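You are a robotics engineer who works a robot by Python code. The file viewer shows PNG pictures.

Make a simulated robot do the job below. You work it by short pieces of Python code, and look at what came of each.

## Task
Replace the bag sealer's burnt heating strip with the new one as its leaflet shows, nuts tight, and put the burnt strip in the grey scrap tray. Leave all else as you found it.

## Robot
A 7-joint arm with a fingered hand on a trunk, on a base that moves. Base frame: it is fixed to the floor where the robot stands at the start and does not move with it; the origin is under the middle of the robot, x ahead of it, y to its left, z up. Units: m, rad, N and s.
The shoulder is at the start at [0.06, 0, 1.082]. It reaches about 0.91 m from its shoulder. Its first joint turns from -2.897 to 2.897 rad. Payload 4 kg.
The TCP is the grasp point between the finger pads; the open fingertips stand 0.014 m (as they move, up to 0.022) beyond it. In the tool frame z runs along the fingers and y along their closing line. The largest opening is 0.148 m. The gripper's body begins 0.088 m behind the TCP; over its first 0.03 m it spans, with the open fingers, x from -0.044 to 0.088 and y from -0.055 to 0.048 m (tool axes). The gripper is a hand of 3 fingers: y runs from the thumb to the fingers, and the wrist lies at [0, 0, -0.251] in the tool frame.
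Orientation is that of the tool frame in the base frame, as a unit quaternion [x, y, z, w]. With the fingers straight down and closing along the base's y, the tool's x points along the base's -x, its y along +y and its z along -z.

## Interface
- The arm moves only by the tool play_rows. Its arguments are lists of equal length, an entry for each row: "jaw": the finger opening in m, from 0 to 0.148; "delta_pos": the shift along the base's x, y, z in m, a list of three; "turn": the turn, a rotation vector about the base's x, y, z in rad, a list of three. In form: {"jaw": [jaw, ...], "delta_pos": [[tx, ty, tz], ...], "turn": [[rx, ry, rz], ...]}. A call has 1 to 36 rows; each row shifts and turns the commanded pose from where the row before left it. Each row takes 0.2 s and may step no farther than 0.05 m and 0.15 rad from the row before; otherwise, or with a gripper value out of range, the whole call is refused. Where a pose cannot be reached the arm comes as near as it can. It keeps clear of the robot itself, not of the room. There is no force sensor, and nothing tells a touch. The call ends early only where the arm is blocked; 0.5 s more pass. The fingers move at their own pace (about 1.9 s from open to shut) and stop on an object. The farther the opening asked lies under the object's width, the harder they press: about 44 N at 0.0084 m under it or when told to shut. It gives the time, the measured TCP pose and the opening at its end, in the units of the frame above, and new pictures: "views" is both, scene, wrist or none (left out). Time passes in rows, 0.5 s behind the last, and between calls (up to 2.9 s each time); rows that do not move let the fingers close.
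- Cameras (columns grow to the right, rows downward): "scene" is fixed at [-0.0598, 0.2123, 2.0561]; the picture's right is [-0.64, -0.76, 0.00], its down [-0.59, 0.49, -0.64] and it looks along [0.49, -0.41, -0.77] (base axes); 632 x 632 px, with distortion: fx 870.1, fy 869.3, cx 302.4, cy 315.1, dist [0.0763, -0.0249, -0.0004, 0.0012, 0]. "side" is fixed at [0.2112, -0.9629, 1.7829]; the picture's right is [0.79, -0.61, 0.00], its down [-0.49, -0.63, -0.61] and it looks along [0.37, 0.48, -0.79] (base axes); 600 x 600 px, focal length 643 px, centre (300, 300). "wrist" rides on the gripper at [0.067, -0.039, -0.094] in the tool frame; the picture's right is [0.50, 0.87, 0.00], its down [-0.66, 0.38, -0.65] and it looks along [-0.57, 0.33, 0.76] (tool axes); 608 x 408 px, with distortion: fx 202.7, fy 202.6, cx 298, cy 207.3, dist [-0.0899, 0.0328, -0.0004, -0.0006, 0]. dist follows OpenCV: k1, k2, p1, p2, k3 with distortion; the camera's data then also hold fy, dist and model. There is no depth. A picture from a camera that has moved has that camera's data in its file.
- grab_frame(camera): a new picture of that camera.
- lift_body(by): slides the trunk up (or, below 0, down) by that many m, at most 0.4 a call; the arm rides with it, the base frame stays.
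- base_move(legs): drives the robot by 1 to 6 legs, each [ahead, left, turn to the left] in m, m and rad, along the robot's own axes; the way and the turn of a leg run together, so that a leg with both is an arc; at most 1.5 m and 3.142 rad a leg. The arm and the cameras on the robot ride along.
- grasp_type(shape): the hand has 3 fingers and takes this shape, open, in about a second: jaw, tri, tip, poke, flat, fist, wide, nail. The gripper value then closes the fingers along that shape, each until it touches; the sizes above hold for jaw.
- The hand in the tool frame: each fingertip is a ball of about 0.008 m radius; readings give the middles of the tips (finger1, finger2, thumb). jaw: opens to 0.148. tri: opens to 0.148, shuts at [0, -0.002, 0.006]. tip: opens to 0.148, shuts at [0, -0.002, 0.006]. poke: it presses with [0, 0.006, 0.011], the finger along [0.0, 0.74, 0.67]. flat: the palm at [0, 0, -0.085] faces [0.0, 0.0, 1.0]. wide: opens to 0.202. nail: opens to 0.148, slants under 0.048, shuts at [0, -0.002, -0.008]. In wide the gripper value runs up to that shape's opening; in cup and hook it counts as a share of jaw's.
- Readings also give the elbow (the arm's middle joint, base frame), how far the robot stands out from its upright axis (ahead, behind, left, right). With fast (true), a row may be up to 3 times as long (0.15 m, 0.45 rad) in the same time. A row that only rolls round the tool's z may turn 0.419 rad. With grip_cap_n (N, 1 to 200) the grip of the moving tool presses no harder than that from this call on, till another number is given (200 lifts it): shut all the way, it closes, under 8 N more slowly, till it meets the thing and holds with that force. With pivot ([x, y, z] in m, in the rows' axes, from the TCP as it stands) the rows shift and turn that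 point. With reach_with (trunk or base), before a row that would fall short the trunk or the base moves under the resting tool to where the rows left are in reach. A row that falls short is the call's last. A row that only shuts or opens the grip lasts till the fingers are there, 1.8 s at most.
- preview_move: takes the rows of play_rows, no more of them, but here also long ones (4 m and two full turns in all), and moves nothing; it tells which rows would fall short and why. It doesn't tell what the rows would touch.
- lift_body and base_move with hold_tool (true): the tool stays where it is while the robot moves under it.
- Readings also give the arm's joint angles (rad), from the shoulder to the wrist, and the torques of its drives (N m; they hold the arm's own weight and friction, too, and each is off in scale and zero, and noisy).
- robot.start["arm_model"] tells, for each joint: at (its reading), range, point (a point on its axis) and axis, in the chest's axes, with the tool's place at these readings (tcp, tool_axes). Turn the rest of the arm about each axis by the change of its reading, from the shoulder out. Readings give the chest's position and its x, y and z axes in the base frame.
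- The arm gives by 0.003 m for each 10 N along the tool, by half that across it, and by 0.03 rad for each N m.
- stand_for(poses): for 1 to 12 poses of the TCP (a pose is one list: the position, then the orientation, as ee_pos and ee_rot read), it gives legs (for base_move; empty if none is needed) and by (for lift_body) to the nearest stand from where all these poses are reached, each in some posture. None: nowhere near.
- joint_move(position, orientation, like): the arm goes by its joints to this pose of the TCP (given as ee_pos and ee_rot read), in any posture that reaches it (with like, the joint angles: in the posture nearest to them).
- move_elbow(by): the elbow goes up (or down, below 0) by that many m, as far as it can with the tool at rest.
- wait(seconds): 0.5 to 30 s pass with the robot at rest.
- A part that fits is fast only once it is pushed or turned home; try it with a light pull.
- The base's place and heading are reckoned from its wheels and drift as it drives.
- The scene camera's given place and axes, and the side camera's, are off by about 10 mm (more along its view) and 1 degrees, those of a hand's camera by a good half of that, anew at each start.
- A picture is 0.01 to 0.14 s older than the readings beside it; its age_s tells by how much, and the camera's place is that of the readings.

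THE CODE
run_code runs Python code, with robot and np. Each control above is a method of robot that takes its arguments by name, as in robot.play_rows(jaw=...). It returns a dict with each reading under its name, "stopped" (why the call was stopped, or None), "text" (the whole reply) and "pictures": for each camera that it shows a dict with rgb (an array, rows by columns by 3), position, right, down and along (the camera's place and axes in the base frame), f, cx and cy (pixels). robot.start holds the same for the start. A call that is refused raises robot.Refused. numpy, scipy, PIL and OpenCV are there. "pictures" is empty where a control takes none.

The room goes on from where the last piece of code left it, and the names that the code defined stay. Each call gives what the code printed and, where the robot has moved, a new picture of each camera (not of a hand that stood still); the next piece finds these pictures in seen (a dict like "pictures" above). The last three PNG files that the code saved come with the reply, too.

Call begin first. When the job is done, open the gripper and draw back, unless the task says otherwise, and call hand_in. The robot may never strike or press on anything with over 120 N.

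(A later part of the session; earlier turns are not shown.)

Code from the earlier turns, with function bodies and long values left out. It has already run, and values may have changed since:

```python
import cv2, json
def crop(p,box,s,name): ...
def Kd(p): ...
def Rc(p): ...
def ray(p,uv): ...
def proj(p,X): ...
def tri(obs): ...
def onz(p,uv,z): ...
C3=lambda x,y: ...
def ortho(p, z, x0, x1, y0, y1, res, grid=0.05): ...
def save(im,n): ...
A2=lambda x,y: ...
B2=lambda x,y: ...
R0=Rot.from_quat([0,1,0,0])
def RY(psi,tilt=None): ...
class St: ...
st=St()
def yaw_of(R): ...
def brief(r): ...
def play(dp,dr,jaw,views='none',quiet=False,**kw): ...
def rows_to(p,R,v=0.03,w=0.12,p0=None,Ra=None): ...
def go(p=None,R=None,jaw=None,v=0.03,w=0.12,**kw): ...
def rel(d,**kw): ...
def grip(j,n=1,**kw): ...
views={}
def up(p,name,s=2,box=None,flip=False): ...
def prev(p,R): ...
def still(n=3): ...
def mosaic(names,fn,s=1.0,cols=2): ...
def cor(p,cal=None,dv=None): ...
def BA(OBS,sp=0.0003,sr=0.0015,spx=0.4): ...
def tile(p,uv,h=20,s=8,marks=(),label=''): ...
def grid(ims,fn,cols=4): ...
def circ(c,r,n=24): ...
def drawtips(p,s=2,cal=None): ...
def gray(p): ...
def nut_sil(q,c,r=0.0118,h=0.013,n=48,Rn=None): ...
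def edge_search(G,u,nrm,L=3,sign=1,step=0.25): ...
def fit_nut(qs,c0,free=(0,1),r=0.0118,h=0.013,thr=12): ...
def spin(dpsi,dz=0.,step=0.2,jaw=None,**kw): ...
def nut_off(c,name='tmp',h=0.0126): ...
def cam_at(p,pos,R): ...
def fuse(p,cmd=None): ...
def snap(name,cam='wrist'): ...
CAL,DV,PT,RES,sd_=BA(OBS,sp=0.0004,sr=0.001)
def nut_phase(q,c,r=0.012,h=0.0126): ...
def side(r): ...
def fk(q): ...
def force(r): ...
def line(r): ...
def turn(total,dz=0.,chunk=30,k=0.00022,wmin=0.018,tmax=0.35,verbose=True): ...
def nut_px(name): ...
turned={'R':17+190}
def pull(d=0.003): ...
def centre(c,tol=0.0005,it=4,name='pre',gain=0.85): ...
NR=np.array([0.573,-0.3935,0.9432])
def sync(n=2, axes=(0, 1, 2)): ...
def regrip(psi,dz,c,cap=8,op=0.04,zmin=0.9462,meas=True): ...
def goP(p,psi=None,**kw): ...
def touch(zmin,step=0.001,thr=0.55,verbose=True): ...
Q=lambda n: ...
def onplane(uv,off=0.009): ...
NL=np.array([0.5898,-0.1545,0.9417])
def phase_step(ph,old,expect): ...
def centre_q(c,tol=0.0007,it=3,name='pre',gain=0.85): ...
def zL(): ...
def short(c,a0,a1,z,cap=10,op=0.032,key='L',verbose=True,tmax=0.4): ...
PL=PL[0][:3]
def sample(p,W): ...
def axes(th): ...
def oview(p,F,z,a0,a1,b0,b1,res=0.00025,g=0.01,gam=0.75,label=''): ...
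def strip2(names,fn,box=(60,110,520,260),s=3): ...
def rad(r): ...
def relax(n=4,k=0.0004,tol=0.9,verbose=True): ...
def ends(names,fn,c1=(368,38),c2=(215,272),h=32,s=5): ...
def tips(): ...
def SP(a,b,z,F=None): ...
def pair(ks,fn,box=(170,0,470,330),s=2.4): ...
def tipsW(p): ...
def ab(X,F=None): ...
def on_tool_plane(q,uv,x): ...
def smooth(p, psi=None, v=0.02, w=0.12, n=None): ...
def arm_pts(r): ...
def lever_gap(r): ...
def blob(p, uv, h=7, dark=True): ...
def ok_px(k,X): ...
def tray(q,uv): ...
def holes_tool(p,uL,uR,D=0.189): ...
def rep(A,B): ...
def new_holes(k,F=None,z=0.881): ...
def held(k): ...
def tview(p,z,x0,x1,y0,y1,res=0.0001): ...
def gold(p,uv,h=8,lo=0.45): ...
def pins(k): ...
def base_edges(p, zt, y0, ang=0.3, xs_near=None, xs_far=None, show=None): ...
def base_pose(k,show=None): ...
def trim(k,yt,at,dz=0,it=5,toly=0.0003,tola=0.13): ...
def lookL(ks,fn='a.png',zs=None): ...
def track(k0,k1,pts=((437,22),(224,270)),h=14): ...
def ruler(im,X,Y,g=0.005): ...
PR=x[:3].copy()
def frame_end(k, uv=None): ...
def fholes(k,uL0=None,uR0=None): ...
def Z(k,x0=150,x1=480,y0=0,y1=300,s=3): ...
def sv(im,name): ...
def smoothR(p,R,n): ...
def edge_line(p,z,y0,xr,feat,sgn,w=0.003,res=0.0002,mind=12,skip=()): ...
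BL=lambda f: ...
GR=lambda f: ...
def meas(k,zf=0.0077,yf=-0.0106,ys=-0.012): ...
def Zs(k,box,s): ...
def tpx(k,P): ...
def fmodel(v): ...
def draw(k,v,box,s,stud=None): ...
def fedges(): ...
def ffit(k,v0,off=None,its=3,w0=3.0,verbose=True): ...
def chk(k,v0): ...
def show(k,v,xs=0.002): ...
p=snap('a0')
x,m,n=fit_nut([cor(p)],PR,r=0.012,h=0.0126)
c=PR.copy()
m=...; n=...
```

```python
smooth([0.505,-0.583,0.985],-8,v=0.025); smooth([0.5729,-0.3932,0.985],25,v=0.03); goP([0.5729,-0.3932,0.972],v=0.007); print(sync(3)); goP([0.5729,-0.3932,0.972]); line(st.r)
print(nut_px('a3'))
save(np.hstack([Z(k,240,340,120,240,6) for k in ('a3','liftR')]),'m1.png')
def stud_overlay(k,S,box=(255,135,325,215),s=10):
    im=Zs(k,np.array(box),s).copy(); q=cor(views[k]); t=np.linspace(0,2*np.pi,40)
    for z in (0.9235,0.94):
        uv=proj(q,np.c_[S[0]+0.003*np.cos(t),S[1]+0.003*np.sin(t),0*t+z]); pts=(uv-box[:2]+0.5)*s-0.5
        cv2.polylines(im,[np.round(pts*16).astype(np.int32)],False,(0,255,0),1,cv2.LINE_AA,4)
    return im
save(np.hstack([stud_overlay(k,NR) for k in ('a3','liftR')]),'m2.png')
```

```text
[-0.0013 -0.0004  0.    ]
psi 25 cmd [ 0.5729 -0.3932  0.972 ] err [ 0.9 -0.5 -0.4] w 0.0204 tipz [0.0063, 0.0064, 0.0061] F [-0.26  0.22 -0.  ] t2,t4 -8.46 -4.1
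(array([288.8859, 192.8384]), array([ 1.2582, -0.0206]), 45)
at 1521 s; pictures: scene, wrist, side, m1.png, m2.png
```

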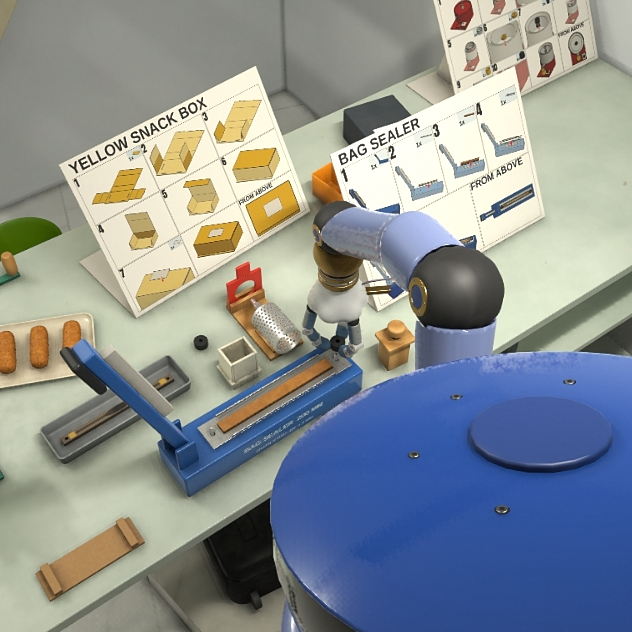

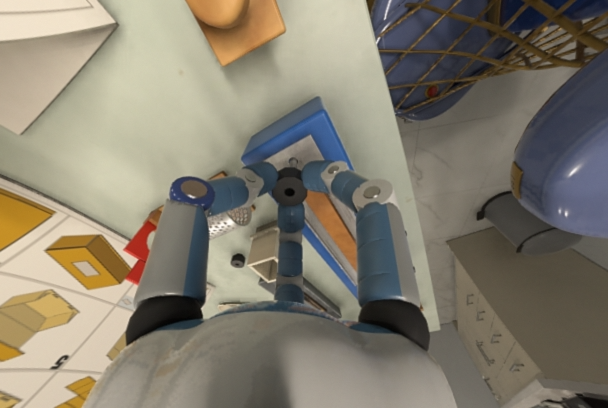

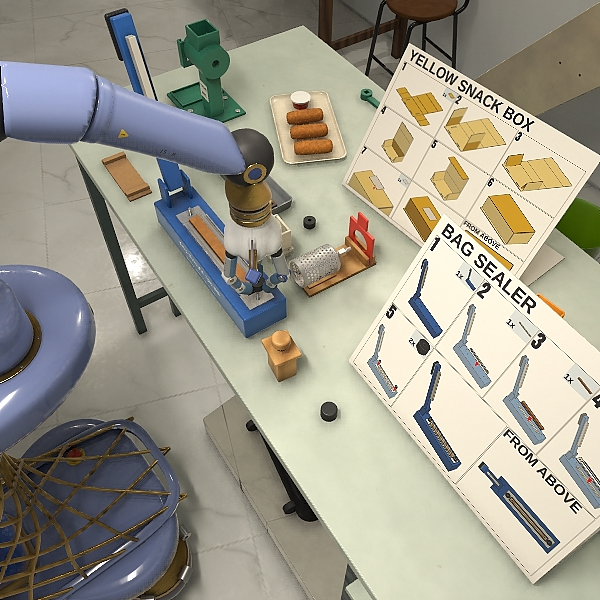

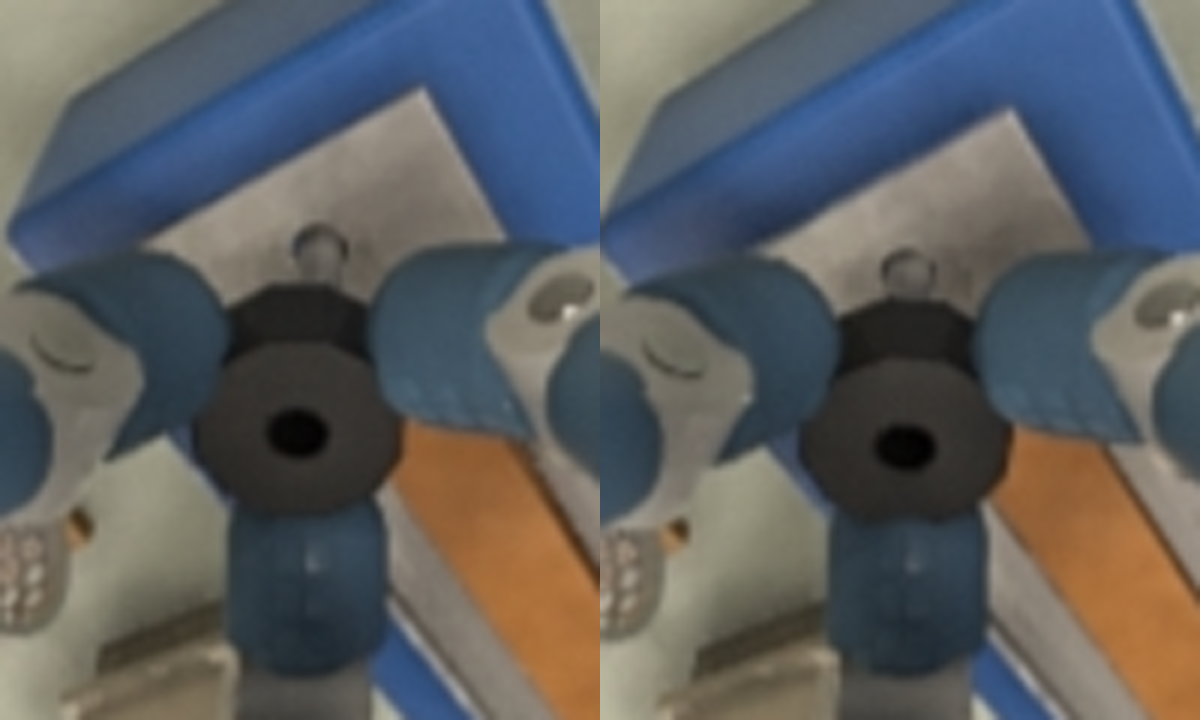

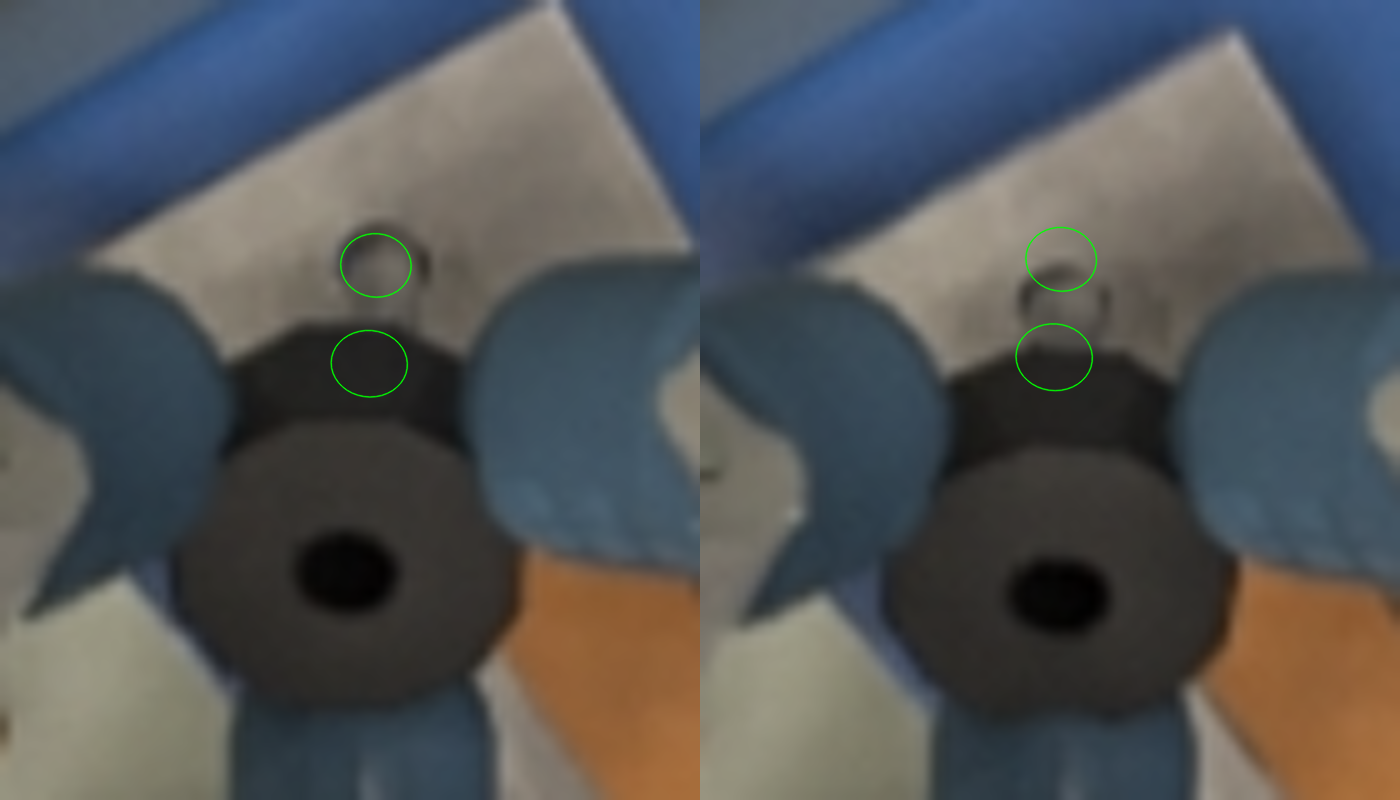

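```python
q=cor(views['a3']); S=onz(q,(255+38.3-0.45,135+26.7-0.45),0.9235); print(S,q['ee_pos'],st.p)
d=(S-q['ee_pos']-q['ee_R'].apply([0,-0.0004,0.012]))[:2]; print(d*1000)
rel([d[0],d[1],0],quiet=True)
goP([st.p[0],st.p[1],0.964],v=0.004); line(st.r); print(nut_px('a4'))
hit=touch(0.9475,0.001,0.55); print(hit, nut_px('a5'))
save(np.hstack([stud_overlay(k,NR) for k in ('a4','a5')]),'m2.png')
```

```text
[ 0.5728 -0.3934  0.9235] [ 0.5734 -0.3939  0.9717] [ 0.5729 -0.3932  0.972 ]
[-0.7666  0.9697]
psi 25 cmd [ 0.5721 -0.3922  0.964 ] err [ 0.7 -0.9  0.9] w 0.0206 tipz [0.0063, 0.0064, 0.0061] F [-0.28  0.15 -0.01] t2,t4 -8.81 -3.99
(array([288.7857, 193.034 ]), array([1.4393, 0.0004]), 42)
psi 25 cmd [ 0.5721 -0.3922  0.963 ] err [ 1.  -0.4  1.6] w 0.0206 tipz [0.0063, 0.0064, 0.0061] F [-0.35 -0.11 -0.05] t2,t4 -8.83 -3.98
psi 25 cmd [ 0.5721 -0.3922  0.962 ] err [ 1.1 -0.4  2.4] w 0.0206 tipz [0.0063, 0.0064, 0.0061] F [-0.07  0.34  0.04] t2,t4 -8.26 -4.17
psi 25 cmd [ 0.5721 -0.3922  0.961 ] err [ 2.3 -0.6  0.7] w 0.0206 tipz [0.0063, 0.0064, 0.0061] F [-0.2   0.29  0.01] t2,t4 -8.44 -4.03
psi 25 cmd [ 0.5721 -0.3922  0.96  ] err [ 0.8 -1.   1.9] w 0.0206 tipz [0.0063, 0.0064, 0.0061] F [-0.16  0.31  0.02] t2,t4 -8.38 -4.07
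psi 25 cmd [ 0.5721 -0.3922  0.959 ] err [1.6 1.  0.5] w 0.0206 tipz [0.0063, 0.0064, 0.0061] F [-0.15  0.36  0.04] t2,t4 -8.37 -4.07
psi 25 cmd [ 0.5721 -0.3922  0.958 ] err [1.6 1.1 1.5] w 0.0206 tipz [0.0063, 0.0064, 0.0061] F [-0.15  0.8   0.05] t2,t4 -8.23 -3.95
psi 25 cmd [ 0.5721 -0.3922  0.957 ] err [ 2.2 -0.6  2.5] w 0.0206 tipz [0.0063, 0.0064, 0.0061] F [-0.13  0.4   0.02] t2,t4 -8.39 -3.98
psi 25 cmd [ 0.5721 -0.3922  0.956 ] err [2.6 0.  1.4] w 0.0206 tipz [0.0063, 0.0064, 0.0061] F [-0.12  0.01  0.01] t2,t4 -8.52 -4.07
psi 25 cmd [ 0.5721 -0.3922  0.955 ] err [ 2.2 -0.4  1.4] w 0.0206 tipz [0.0063, 0.0064, 0.0061] F [-0.74  0.54  0.03] t2,t4 -8.42 -4.09
psi 25 cmd [ 0.5721 -0.3922  0.954 ] err [0.5 0.3 0.8] w 0.02 tipz [0.0063, 0.0064, 0.0061] F [-0.53  0.43  0.01] t2,t4 -8.46 -4.1
psi 25 cmd [ 0.5721 -0.3922  0.953 ] err [ 1.3 -0.1 -0.2] w 0.0195 tipz [0.0063, 0.0064, 0.0061] F [-0.55  0.38  0.01] t2,t4 -8.5 -4.01
psi 25 cmd [ 0.5721 -0.3922  0.952 ] err [ 1.3 -0.1  0.8] w 0.0195 tipz [0.0063, 0.0064, 0.0061] F [-0.38  0.24 -0.02] t2,t4 -8.6 -4.15
psi 25 cmd [ 0.5721 -0.3922  0.951 ] err [2.3 1.  1.1] w 0.0195 tipz [0.0063, 0.0064, 0.0061] F [-0.85  0.76  0.01] t2,t4 -8.25 -4.13
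psi 25 cmd [ 0.5721 -0.3922  0.95  ] err [ 2.  -0.7  1.2] w 0.0199 tipz [0.0063, 0.0064, 0.0061] F [-0.54  0.72  0.02] t2,t4 -8.5 -3.98
psi 25 cmd [ 0.5721 -0.3922  0.949 ] err [ 2.  -0.7  2.3] w 0.0199 tipz [0.0063, 0.0064, 0.0061] F [-0.44  0.47 -0.  ] t2,t4 -8.83 -4.14
psi 25 cmd [ 0.5721 -0.3922  0.948 ] err [ 0.4 -1.1  1.2] w 0.0196 tipz [0.0063, 0.0064, 0.0061] F [-1.2   0.49 -0.04] t2,t4 -9.23 -4.57
False (array([289.0511, 192.4168]), array([ 0.8866, -0.0956]), 43)
at 1530 s; pictures: scene, wrist, side, m2.png
```

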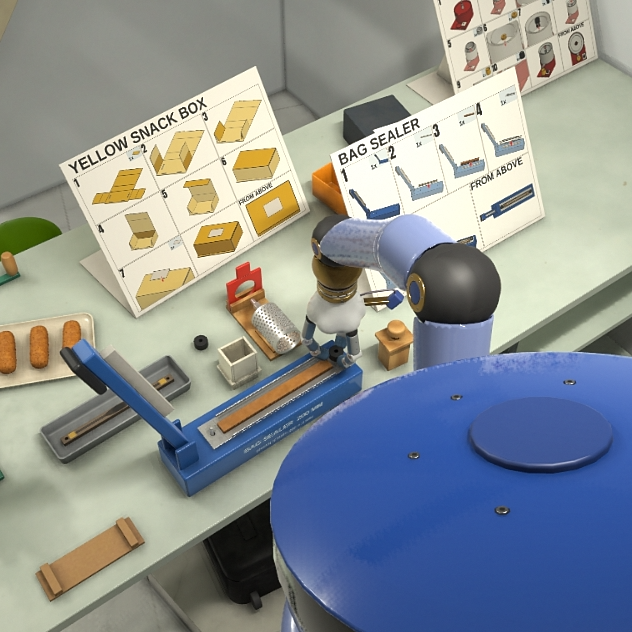

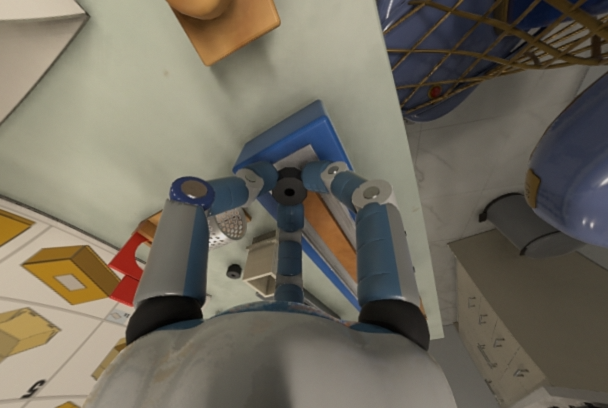

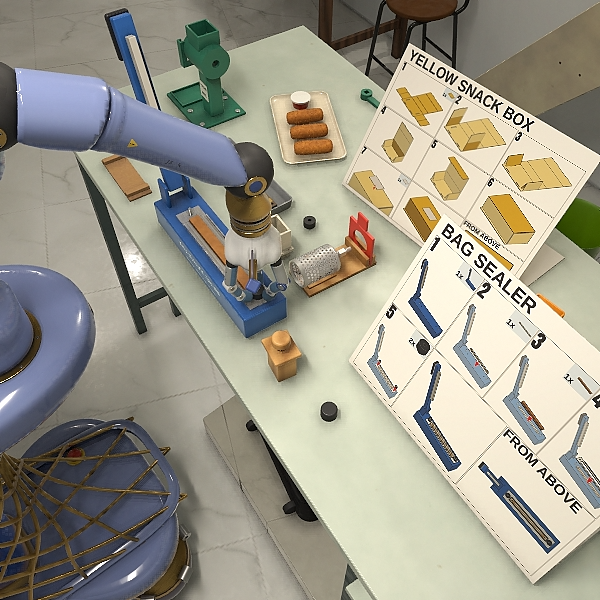

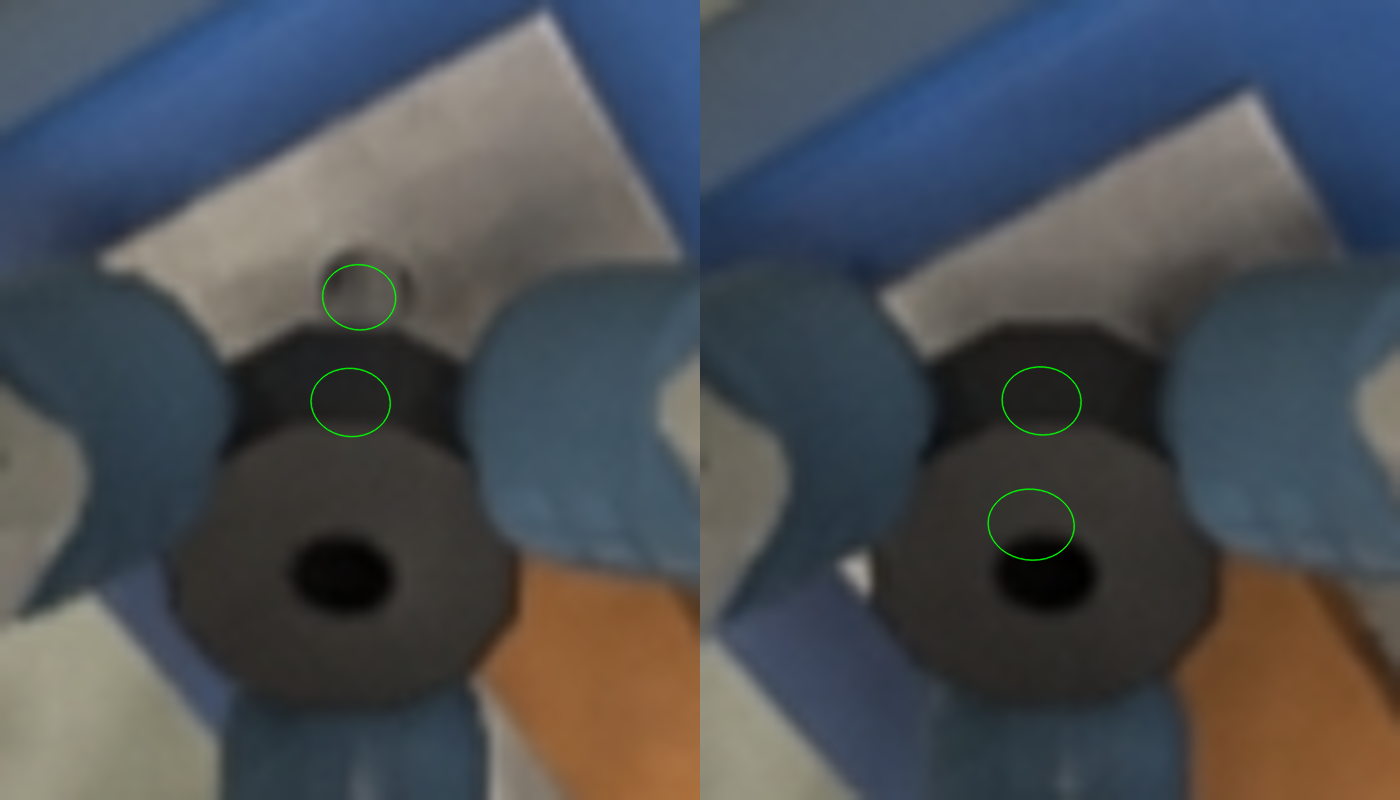

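```python
rel([0,0,-0.0007],quiet=True); line(st.r)
turned={'R':0,'L':0}
ok=turn(-240,dz=-0.0008,chunk=30); turned['R']-=240
print(nut_px('a6'))
```

```text
psi 25 cmd [ 0.5721 -0.3922  0.9473] err [ 0.5 -1.4  1.7] w 0.0196 tipz [0.0063, 0.0064, 0.0061] F [-0.86  2.41 -0.06] t2,t4 -8.74 -4.9
psi -5 cmd [ 0.5719 -0.3917  0.9472] err [ 2.3 -0.6  0.7] w 0.0199 tipz [0.0058, 0.0063, 0.0061] F [-0.42  0.11  0.04] t2,t4 -8.9 -4.21
psi -35 cmd [ 0.5719 -0.3917  0.9471] err [ 2.5 -1.   0.7] w 0.0206 tipz [0.0058, 0.0058, 0.0061] F [ 0.03 -0.7   0.02] t2,t4 -9.11 -4.53
psi -65 cmd [ 0.5719 -0.3917  0.947 ] err [ 2.7 -0.9  1.3] w 0.0208 tipz [0.0058, 0.0058, 0.0061] F [ 1.77 -2.7   0.01] t2,t4 -9.44 -3.52
psi -95 cmd [ 0.5723 -0.3923  0.9469] err [ 2.  -1.5  0.5] w 0.0201 tipz [0.0058, 0.0058, 0.0061] F [ 1.04 -3.39  0.03] t2,t4 -9.47 -3.64
psi -125 cmd [ 0.5726 -0.393   0.9468] err [ 1.8 -1.2  0.6] w 0.02 tipz [0.0058, 0.0058, 0.0061] F [-2.51 -3.07  0.06] t2,t4 -9.71 -4.87
psi -155 cmd [ 0.572  -0.3937  0.9467] err [ 1.2 -0.7  0.6] w 0.0206 tipz [0.0058, 0.0063, 0.0061] F [-2.64 -2.96  0.03] t2,t4 -9.8 -4.69
psi -185 cmd [ 0.5714 -0.3944  0.9466] err [1.5 0.3 0.7] w 0.0209 tipz [0.005, 0.0063, 0.0051] F [-4.2  -1.64  0.06] t2,t4 -10.04 -5.37
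psi -215 cmd [ 0.5705 -0.3947  0.9465] err [1.4 0.8 0.8] w 0.0211 tipz [0.005, 0.0063, 0.0066] F [-1.75  2.    0.  ] t2,t4 -9.59 -5.13
(array([288.9596, 192.3013]), array([ 0.8326, -0.1966]), 36)
at 1539 s; pictures: scene, wrist, side
```

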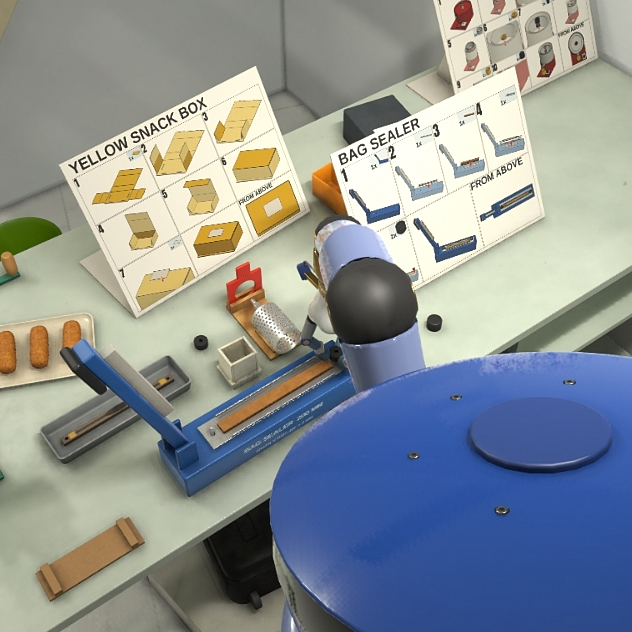

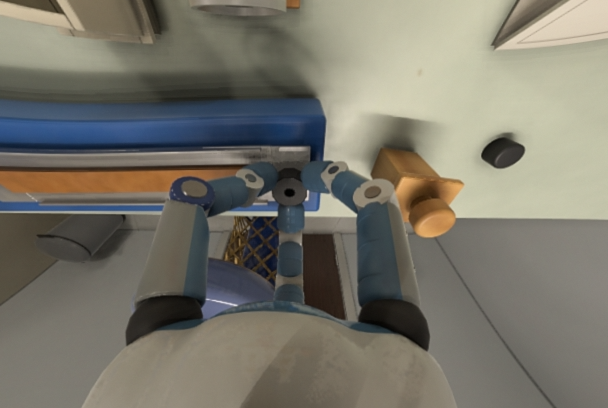

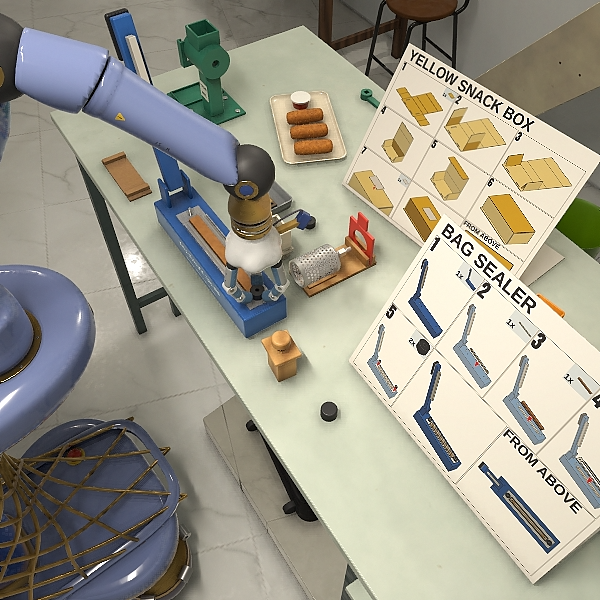

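```python
relax(3,verbose=False); line(st.r)
pull(0.002)
rel([0,0,-0.002],quiet=True); line(st.r)
cR=np.array([0.5730,-0.3936,0.9455])
regrip(25,0.003,cR)
print(cR)
```

```text
psi -215 cmd [ 0.5695 -0.3927  0.9465] err [ 2.3 -1.   0.8] w 0.0212 tipz [0.0067, 0.0065, 0.0066] F [-0.57  0.67  0.01] t2,t4 -9.34 -4.73
psi -215 cmd [ 0.5695 -0.3927  0.9485] err [ 1.3 -1.1 -1.2] w 0.0209 tipz [0.0059, 0.0056, 0.0066] F [ 0.81 -1.06  0.02] t2,t4 -10.03 -4.88
pull: px [289.088  192.0446] [289.548  191.2491] hand rose 0.6 mm
psi -215 cmd [ 0.5695 -0.3927  0.9465] err [ 1.5 -1.2  0.5] w 0.0209 tipz [0.0063, 0.0056, 0.0052] F [-1.19 -0.58 -0.04] t2,t4 -9.35 -4.69
  two-view nut [ 0.5722 -0.3933  0.9459] res 0.16 98 bias z 2.4 -0.9
  centred: off [-0.97  0.7 ] nut [ 0.5715 -0.3929  0.9457] cmd [ 0.571  -0.3938  0.969 ]
  centred: off [0.29 0.37] nut [ 0.5716 -0.3932  0.9457] cmd [ 0.5692 -0.3938  0.9487]
psi 25 cmd [ 0.5692 -0.3938  0.9487] err [ 2.3 -0.1  0. ] w 0.0217 tipz [0.0059, 0.0061, 0.005] F [-1.24  1.02  0.04] t2,t4 -8.8 -4.59
[ 0.5719 -0.3932  0.9457]
at 1554 s; pictures: scene, wrist, side
```

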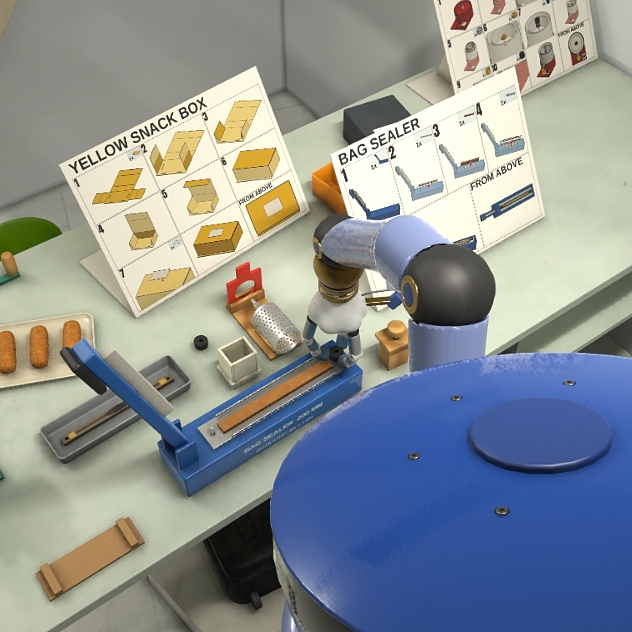

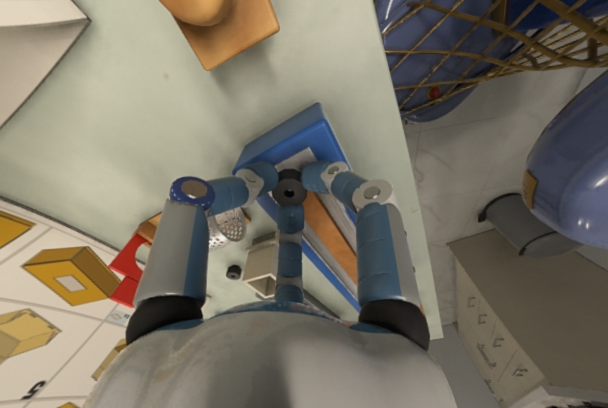

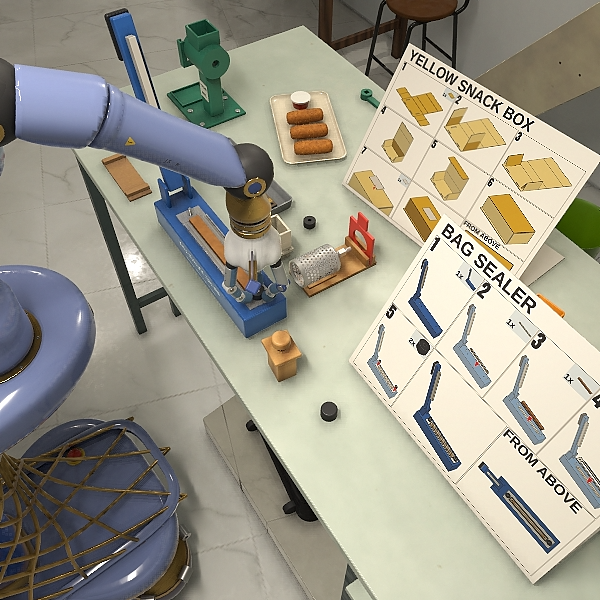

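```python
for s in range(2):
    ok=turn(-240,dz=-0.0008,chunk=24); turned['R']-=240
    if not ok: break
    relax(2,verbose=False); cR[2]-=0.0008
    regrip(25,0.003,cR)
print(turned,cR)
```

```text
psi 1 cmd [ 0.5689 -0.3936  0.9486] err [ 1.9 -0.  -0.1] w 0.0207 tipz [0.0059, 0.0061, 0.005] F [0.42 0.97 0.  ] t2,t4 -9.61 -4.59
psi -23 cmd [ 0.569  -0.3933  0.9485] err [ 2.5  0.5 -0.3] w 0.0207 tipz [0.0059, 0.0061, 0.005] F [0.46 0.65 0.02] t2,t4 -9.24 -4.85
psi -47 cmd [ 0.569  -0.3933  0.9484] err [ 2.6  0.3 -0.4] w 0.0202 tipz [0.0064, 0.0053, 0.0055] F [1.33 3.59 0.06] t2,t4 -9.07 -4.15
psi -71 cmd [ 0.5693 -0.3925  0.9484] err [3.3 1.4 0.2] w 0.0201 tipz [0.0064, 0.0053, 0.0055] F [2.01 2.69 0.05] t2,t4 -8.77 -4.2
psi -95 cmd [ 0.5698 -0.392   0.9483] err [3.3 1.3 0.4] w 0.0197 tipz [0.0059, 0.0066, 0.0055] F [3.82 0.97 0.08] t2,t4 -8.72 -3.53
psi -119 cmd [ 0.5706 -0.3917  0.9482] err [ 3.   0.4 -0.3] w 0.0199 tipz [0.0059, 0.0066, 0.0055] F [3.46 0.82 0.04] t2,t4 -9.14 -3.35
psi -143 cmd [ 0.5714 -0.3916  0.9481] err [ 2.7  0.1 -0.2] w 0.02 tipz [0.007, 0.0066, 0.0055] F [ 2.02 -1.93  0.02] t2,t4 -8.99 -3.47
psi -167 cmd [ 0.5718 -0.392   0.948 ] err [ 2.3 -1.5 -0.6] w 0.02 tipz [0.007, 0.0066, 0.0055] F [ 0.35 -3.41  0.04] t2,t4 -8.9 -3.28
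psi -191 cmd [ 0.5719 -0.3927  0.948 ] err [ 2.1 -1.3 -0.4] w 0.02 tipz [0.007, 0.0058, 0.0055] F [-0.79 -4.05  0.01] t2,t4 -9.39 -3.85
psi -215 cmd [ 0.5717 -0.3936  0.9479] err [2.7 0.  1.2] w 0.0203 tipz [0.0063, 0.0068, 0.0055] F [-0.1  -3.49  0.02] t2,t4 -9.2 -3.79
  two-view nut [ 0.5718 -0.3934  0.945 ] res 0.15 100 bias z 0.8 0.2
  centred: off [-0.79 -0.36] nut [ 0.5714 -0.3935  0.945 ] cmd [ 0.5706 -0.3936  0.9679]
  centred: off [-0.11  0.14] nut [ 0.572  -0.3931  0.945 ] cmd [ 0.5707 -0.3931  0.948 ]
psi 25 cmd [ 0.5707 -0.3931  0.948 ] err [ 1.8  0.  -0.9] w 0.0203 tipz [0.0061, 0.0061, 0.0058] F [-0.43  0.78  0.03] t2,t4 -8.86 -4.21
psi 1 cmd [ 0.5706 -0.393   0.9479] err [ 2.1 -0.1 -1.1] w 0.0213 tipz [0.0064, 0.006, 0.0059] F [-0.61  0.03  0.05] t2,t4 -9.36 -4.47
psi -23 cmd [ 0.5706 -0.393   0.9478] err [ 1.7  0.3 -1. ] w 0.0214 tipz [0.0054, 0.0054, 0.0049] F [-0.81 -0.59  0.03] t2,t4 -9.57 -4.56
psi -47 cmd [ 0.5704 -0.3931  0.9477] err [ 2.4  0.4 -0.9] w 0.0215 tipz [0.006, 0.0054, 0.0049] F [-1.11 -0.71  0.  ] t2,t4 -9.72 -4.39
psi -71 cmd [ 0.5702 -0.3933  0.9476] err [ 1.9  0.2 -0.7] w 0.0215 tipz [0.0065, 0.0059, 0.0046] F [ 2.51 -0.07  0.04] t2,t4 -9.47 -3.63
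psi -95 cmd [ 0.5707 -0.3933  0.9476] err [ 1.7  0.2 -0.8] w 0.0215 tipz [0.0065, 0.0059, 0.0046] F [-0.03  0.34  0.04] t2,t4 -9.3 -4.49
psi -119 cmd [ 0.5707 -0.3933  0.9475] err [ 3.7  0.5 -0.3] w 0.0223 tipz [0.0052, 0.0058, 0.0046] F [-0.26  0.25  0.01] t2,t4 -9.32 -4.84
psi -143 cmd [ 0.5707 -0.3933  0.9474] err [ 3.9  0.4 -0.3] w 0.0224 tipz [0.0054, 0.0063, 0.0046] F [-0.55 -0.19  0.06] t2,t4 -9.25 -4.91
psi -167 cmd [ 0.5707 -0.3933  0.9473] err [ 3.8  0.3 -0.2] w 0.0226 tipz [0.0051, 0.0063, 0.0046] F [-0.07 -0.95  0.  ] t2,t4 -9.51 -4.38
psi -191 cmd [ 0.5707 -0.3935  0.9472] err [ 3.9  0.3 -0.2] w 0.0226 tipz [0.0051, 0.0063, 0.0046] F [-0.44 -1.17  0.02] t2,t4 -9.07 -4.6
psi -215 cmd [ 0.5706 -0.3937  0.9472] err [3.2 0.5 0.3] w 0.0223 tipz [0.0051, 0.0063, 0.0046] F [-0.84 -0.49  0.07] t2,t4 -9.09 -4.75
  two-view nut [ 0.5721 -0.393   0.9441] res 0.37 98 bias z 0.4 0.6
  centred: off [-1.32 -0.28] nut [ 0.5719 -0.3927  0.9441] cmd [ 0.5718 -0.3932  0.9671]
  centred: off [-0.08  0.17] nut [ 0.5716 -0.3938  0.9441] cmd [ 0.5699 -0.3939  0.9471]
psi 25 cmd [ 0.5699 -0.3939  0.9471] err [ 2.1 -0.4 -1.4] w 0.0222 tipz [0.0063, 0.0038, 0.0061] F [-0.09 -1.18  0.04] t2,t4 -8.69 -3.98
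{'R': -720, 'L': 0} [ 0.5718 -0.3934  0.9441]
at 1601 s; pictures: scene, wrist, side
```

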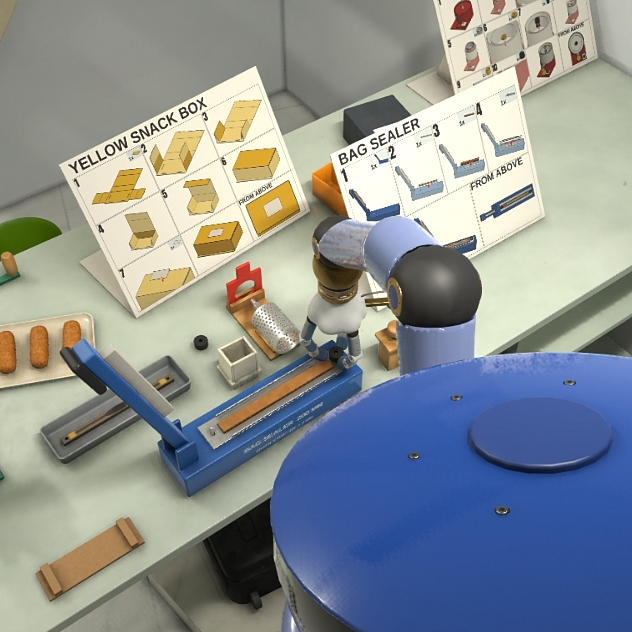

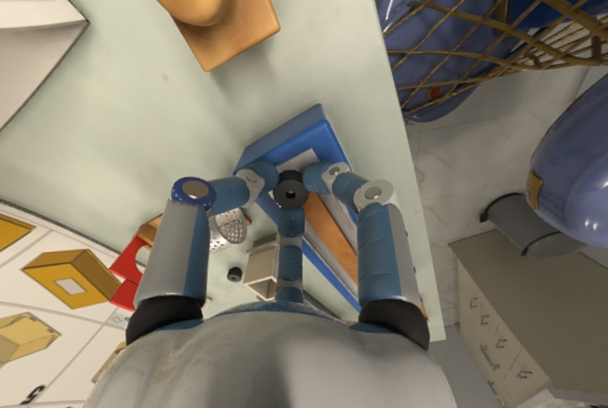

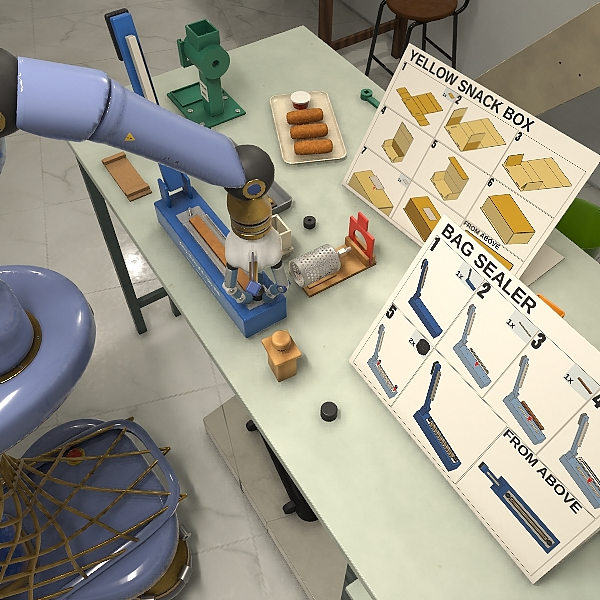

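```python
for s in range(2):
    ok=turn(-240,dz=(-0.0003 if s==0 else 0),chunk=20,k=0.00028); turned['R']-=240
    if not ok: break
    relax(2,verbose=False); cR[2]-=0.0008
    regrip(25,0.003,cR,zmin=0.9466)
print(turned,cR)
```

```text
psi 5 cmd [ 0.5699 -0.3942  0.9471] err [ 1.6  0.1 -1.3] w 0.0227 tipz [0.0049, 0.0038, 0.0061] F [ 0.94 -0.92  0.  ] t2,t4 -9.29 -4.15
psi -15 cmd [ 0.5701 -0.3945  0.9471] err [ 1.6  0.3 -1. ] w 0.022 tipz [0.0063, 0.0045, 0.0064] F [ 0.05 -0.17 -0.01] t2,t4 -9.7 -4.95
psi -35 cmd [ 0.5701 -0.3945  0.947 ] err [ 1.6  0.5 -1. ] w 0.0228 tipz [0.0052, 0.0045, 0.0064] F [-2.54 -0.82  0.06] t2,t4 -10.46 -5.72
psi -55 cmd [ 0.5694 -0.3947  0.947 ] err [ 2.6  0.8 -2.4] w 0.0229 tipz [0.0052, 0.0045, 0.0064] F [-1.27  0.09  0.05] t2,t4 -10.0 -4.89
psi -75 cmd [ 0.5691 -0.3947  0.947 ] err [ 2.5  0.7 -2. ] w 0.0229 tipz [0.0046, 0.0045, 0.0043] F [-0.49  1.46  0.04] t2,t4 -10.91 -5.36
psi -95 cmd [ 0.5689 -0.3943  0.947 ] err [ 2.4 -0.2 -0.5] w 0.0212 tipz [0.0066, 0.0035, 0.0055] F [0.1  3.98 0.04] t2,t4 -10.23 -5.81
psi -115 cmd [ 0.569  -0.3933  0.9469] err [2.3 1.9 0.3] w 0.0218 tipz [0.0066, 0.0035, 0.0055] F [1.   3.02 0.05] t2,t4 -10.12 -5.07
psi -135 cmd [ 0.5693 -0.3925  0.9469] err [3.  0.3 0.1] w 0.0218 tipz [0.0066, 0.0035, 0.0055] F [1.37 2.56 0.03] t2,t4 -9.56 -4.4
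psi -155 cmd [ 0.5696 -0.3917  0.9469] err [2.9 0.3 0.3] w 0.0218 tipz [0.0045, 0.0041, 0.0055] F [0.14 0.86 0.04] t2,t4 -9.31 -4.66
psi -175 cmd [ 0.5697 -0.3915  0.9469] err [ 3.6  0.1 -0.1] w 0.0212 tipz [0.0056, 0.005, 0.0051] F [4.18 0.98 0.08] t2,t4 -9.34 -3.7
psi -195 cmd [ 0.5707 -0.3912  0.9468] err [ 4.1 -1.3 -1. ] w 0.0216 tipz [0.0056, 0.005, 0.0051] F [ 5.39 -0.74  0.04] t2,t4 -9.26 -3.08
psi -215 cmd [ 0.5717 -0.3914  0.9468] err [ 3.6 -1.3 -0. ] w 0.0221 tipz [0.0056, 0.0046, 0.0051] F [ 3.59 -2.54  0.08] t2,t4 -9.55 -3.33
  two-view nut [ 0.5718 -0.3926  0.9439] res 0.38 99 bias z 0.8 -1.0
  centred: off [-0.66 -0.3 ] nut [ 0.5717 -0.3924  0.9436] cmd [ 0.5706 -0.3927  0.9651]
  centred: off [-0.29 -0.05] nut [ 0.5716 -0.3935  0.9436] cmd [ 0.5698 -0.3936  0.9466]
psi 25 cmd [ 0.5698 -0.3936  0.9466] err [ 4.1 -0.  -1.5] w 0.018 tipz [0.006, 0.0064, 0.0055] F [0.6  0.16 0.02] t2,t4 -8.65 -4.14
psi 5 cmd [ 0.5698 -0.3936  0.9466] err [ 4.  -0.2 -1.4] w 0.0169 tipz [0.006, 0.0064, 0.0055] F [ 2.33 -0.79  0.05] t2,t4 -9.04 -3.55
halt
{'R': -1200, 'L': 0} [ 0.5716 -0.3932  0.9436]
at 1629 s; pictures: scene, wrist, side
```

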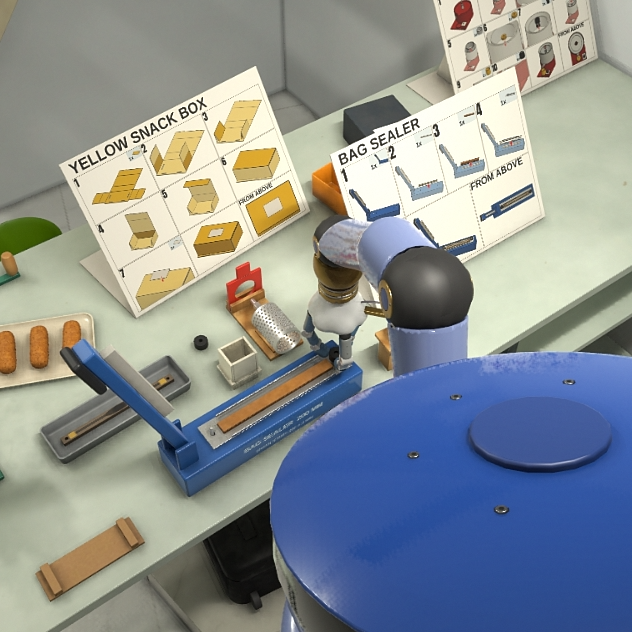

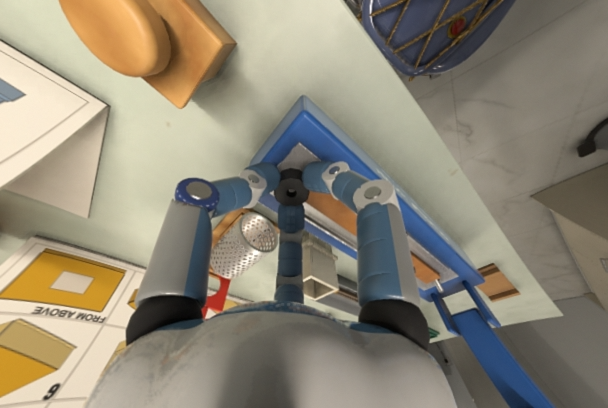

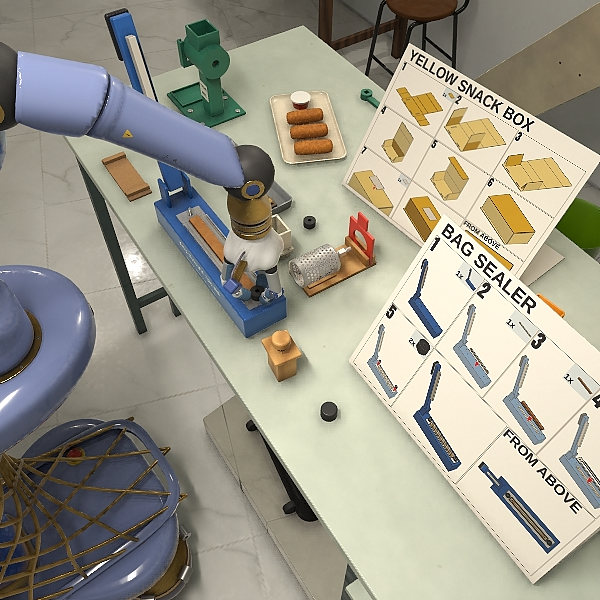

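```python
turned['R']=-980
tips(); print(nut_px('a7'))
rel([0,0,0.0008],quiet=True); line(st.r); tips()
ok=turn(-220,dz=0,chunk=20,k=0.00028,wmin=0.015); print(ok); turned['R']=-980+(st.psi-5); tips()
print(turned, nut_px('a8'))
```

```text
tips [[14.5, 8.9, 6.0], [-16.1, 8.9, 6.4], [0.1, -16.8, 5.5]]
(array([291.0167, 192.7116]), array([0.4203, 1.1837]), 40)
psi 5 cmd [ 0.5698 -0.3936  0.9474] err [ 4.2 -0.3 -2. ] w 0.0169 tipz [0.006, 0.0064, 0.0062] F [ 0.38 -0.81 -0.03] t2,t4 -9.81 -4.77
    tips [[14.5, 8.9, 6.0], [-16.1, 8.9, 6.4], [0.2, -16.5, 6.2]]
psi -15 cmd [ 0.5699 -0.3938  0.9474] err [ 3.8 -0.4 -1.8] w 0.0168 tipz [0.006, 0.0064, 0.0062] F [ 0.62 -0.53  0.04] t2,t4 -10.16 -5.13
psi -35 cmd [ 0.57   -0.394   0.9474] err [ 3.6 -0.3 -2.1] w 0.0173 tipz [0.0059, 0.006, 0.0062] F [-0.3  -0.16  0.04] t2,t4 -9.7 -5.12
psi -55 cmd [ 0.57   -0.394   0.9474] err [ 3.3 -0.3 -1.9] w 0.0166 tipz [0.0059, 0.0063, 0.0062] F [-1.31  0.37 -0.01] t2,t4 -10.01 -5.11
psi -75 cmd [ 0.5697 -0.3939  0.9474] err [ 3.3 -0.3 -1.1] w 0.0167 tipz [0.0059, 0.0064, 0.0059] F [-1.02  0.17 -0.  ] t2,t4 -10.23 -5.36
psi -95 cmd [ 0.5694 -0.3938  0.9474] err [ 1.6 -1.4 -0.9] w 0.017 tipz [0.0059, 0.0064, 0.006] F [ 0.67 -0.17 -0.  ] t2,t4 -10.38 -4.93
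psi -115 cmd [ 0.5694 -0.3938  0.9474] err [ 1.5 -1.2 -1.3] w 0.0172 tipz [0.0059, 0.0064, 0.006] F [-0.95  0.33  0.05] t2,t4 -9.44 -4.8
psi -135 cmd [ 0.5691 -0.3937  0.9474] err [ 1.7 -1.1 -0.9] w 0.017 tipz [0.0059, 0.0064, 0.006] F [ 0.63  1.9  -0.  ] t2,t4 -10.36 -4.99
psi -155 cmd [ 0.5693 -0.3932  0.9474] err [ 1.3 -0.2 -0.3] w 0.0165 tipz [0.0059, 0.0055, 0.0069] F [-0.98  3.3   0.06] t2,t4 -9.83 -5.74
psi -175 cmd [ 0.569  -0.3923  0.9474] err [ 3.5 -1.1 -1. ] w 0.0171 tipz [0.0059, 0.0062, 0.006] F [-0.23  1.78  0.07] t2,t4 -9.63 -5.36
psi -195 cmd [ 0.569  -0.3918  0.9474] err [ 3.2 -0.4 -1.5] w 0.0172 tipz [0.0061, 0.0062, 0.006] F [ 2.09 -0.08 -0.  ] t2,t4 -8.74 -3.76
psi -215 cmd [ 0.5696 -0.3918  0.9474] err [ 3.1 -0.1 -0.2] w 0.0167 tipz [0.006, 0.0062, 0.006] F [ 0.2  -0.36  0.01] t2,t4 -8.66 -4.4
True
    tips [[15.6, 9.3, 6.0], [-15.3, 9.5, 6.2], [0.0, -15.6, 6.0]]
{'R': -1200.0, 'L': 0} (array([291.9393, 191.6169]), array([-0.7094,  1.2741]), 35)
at 1640 s; pictures: scene, wrist, side
```

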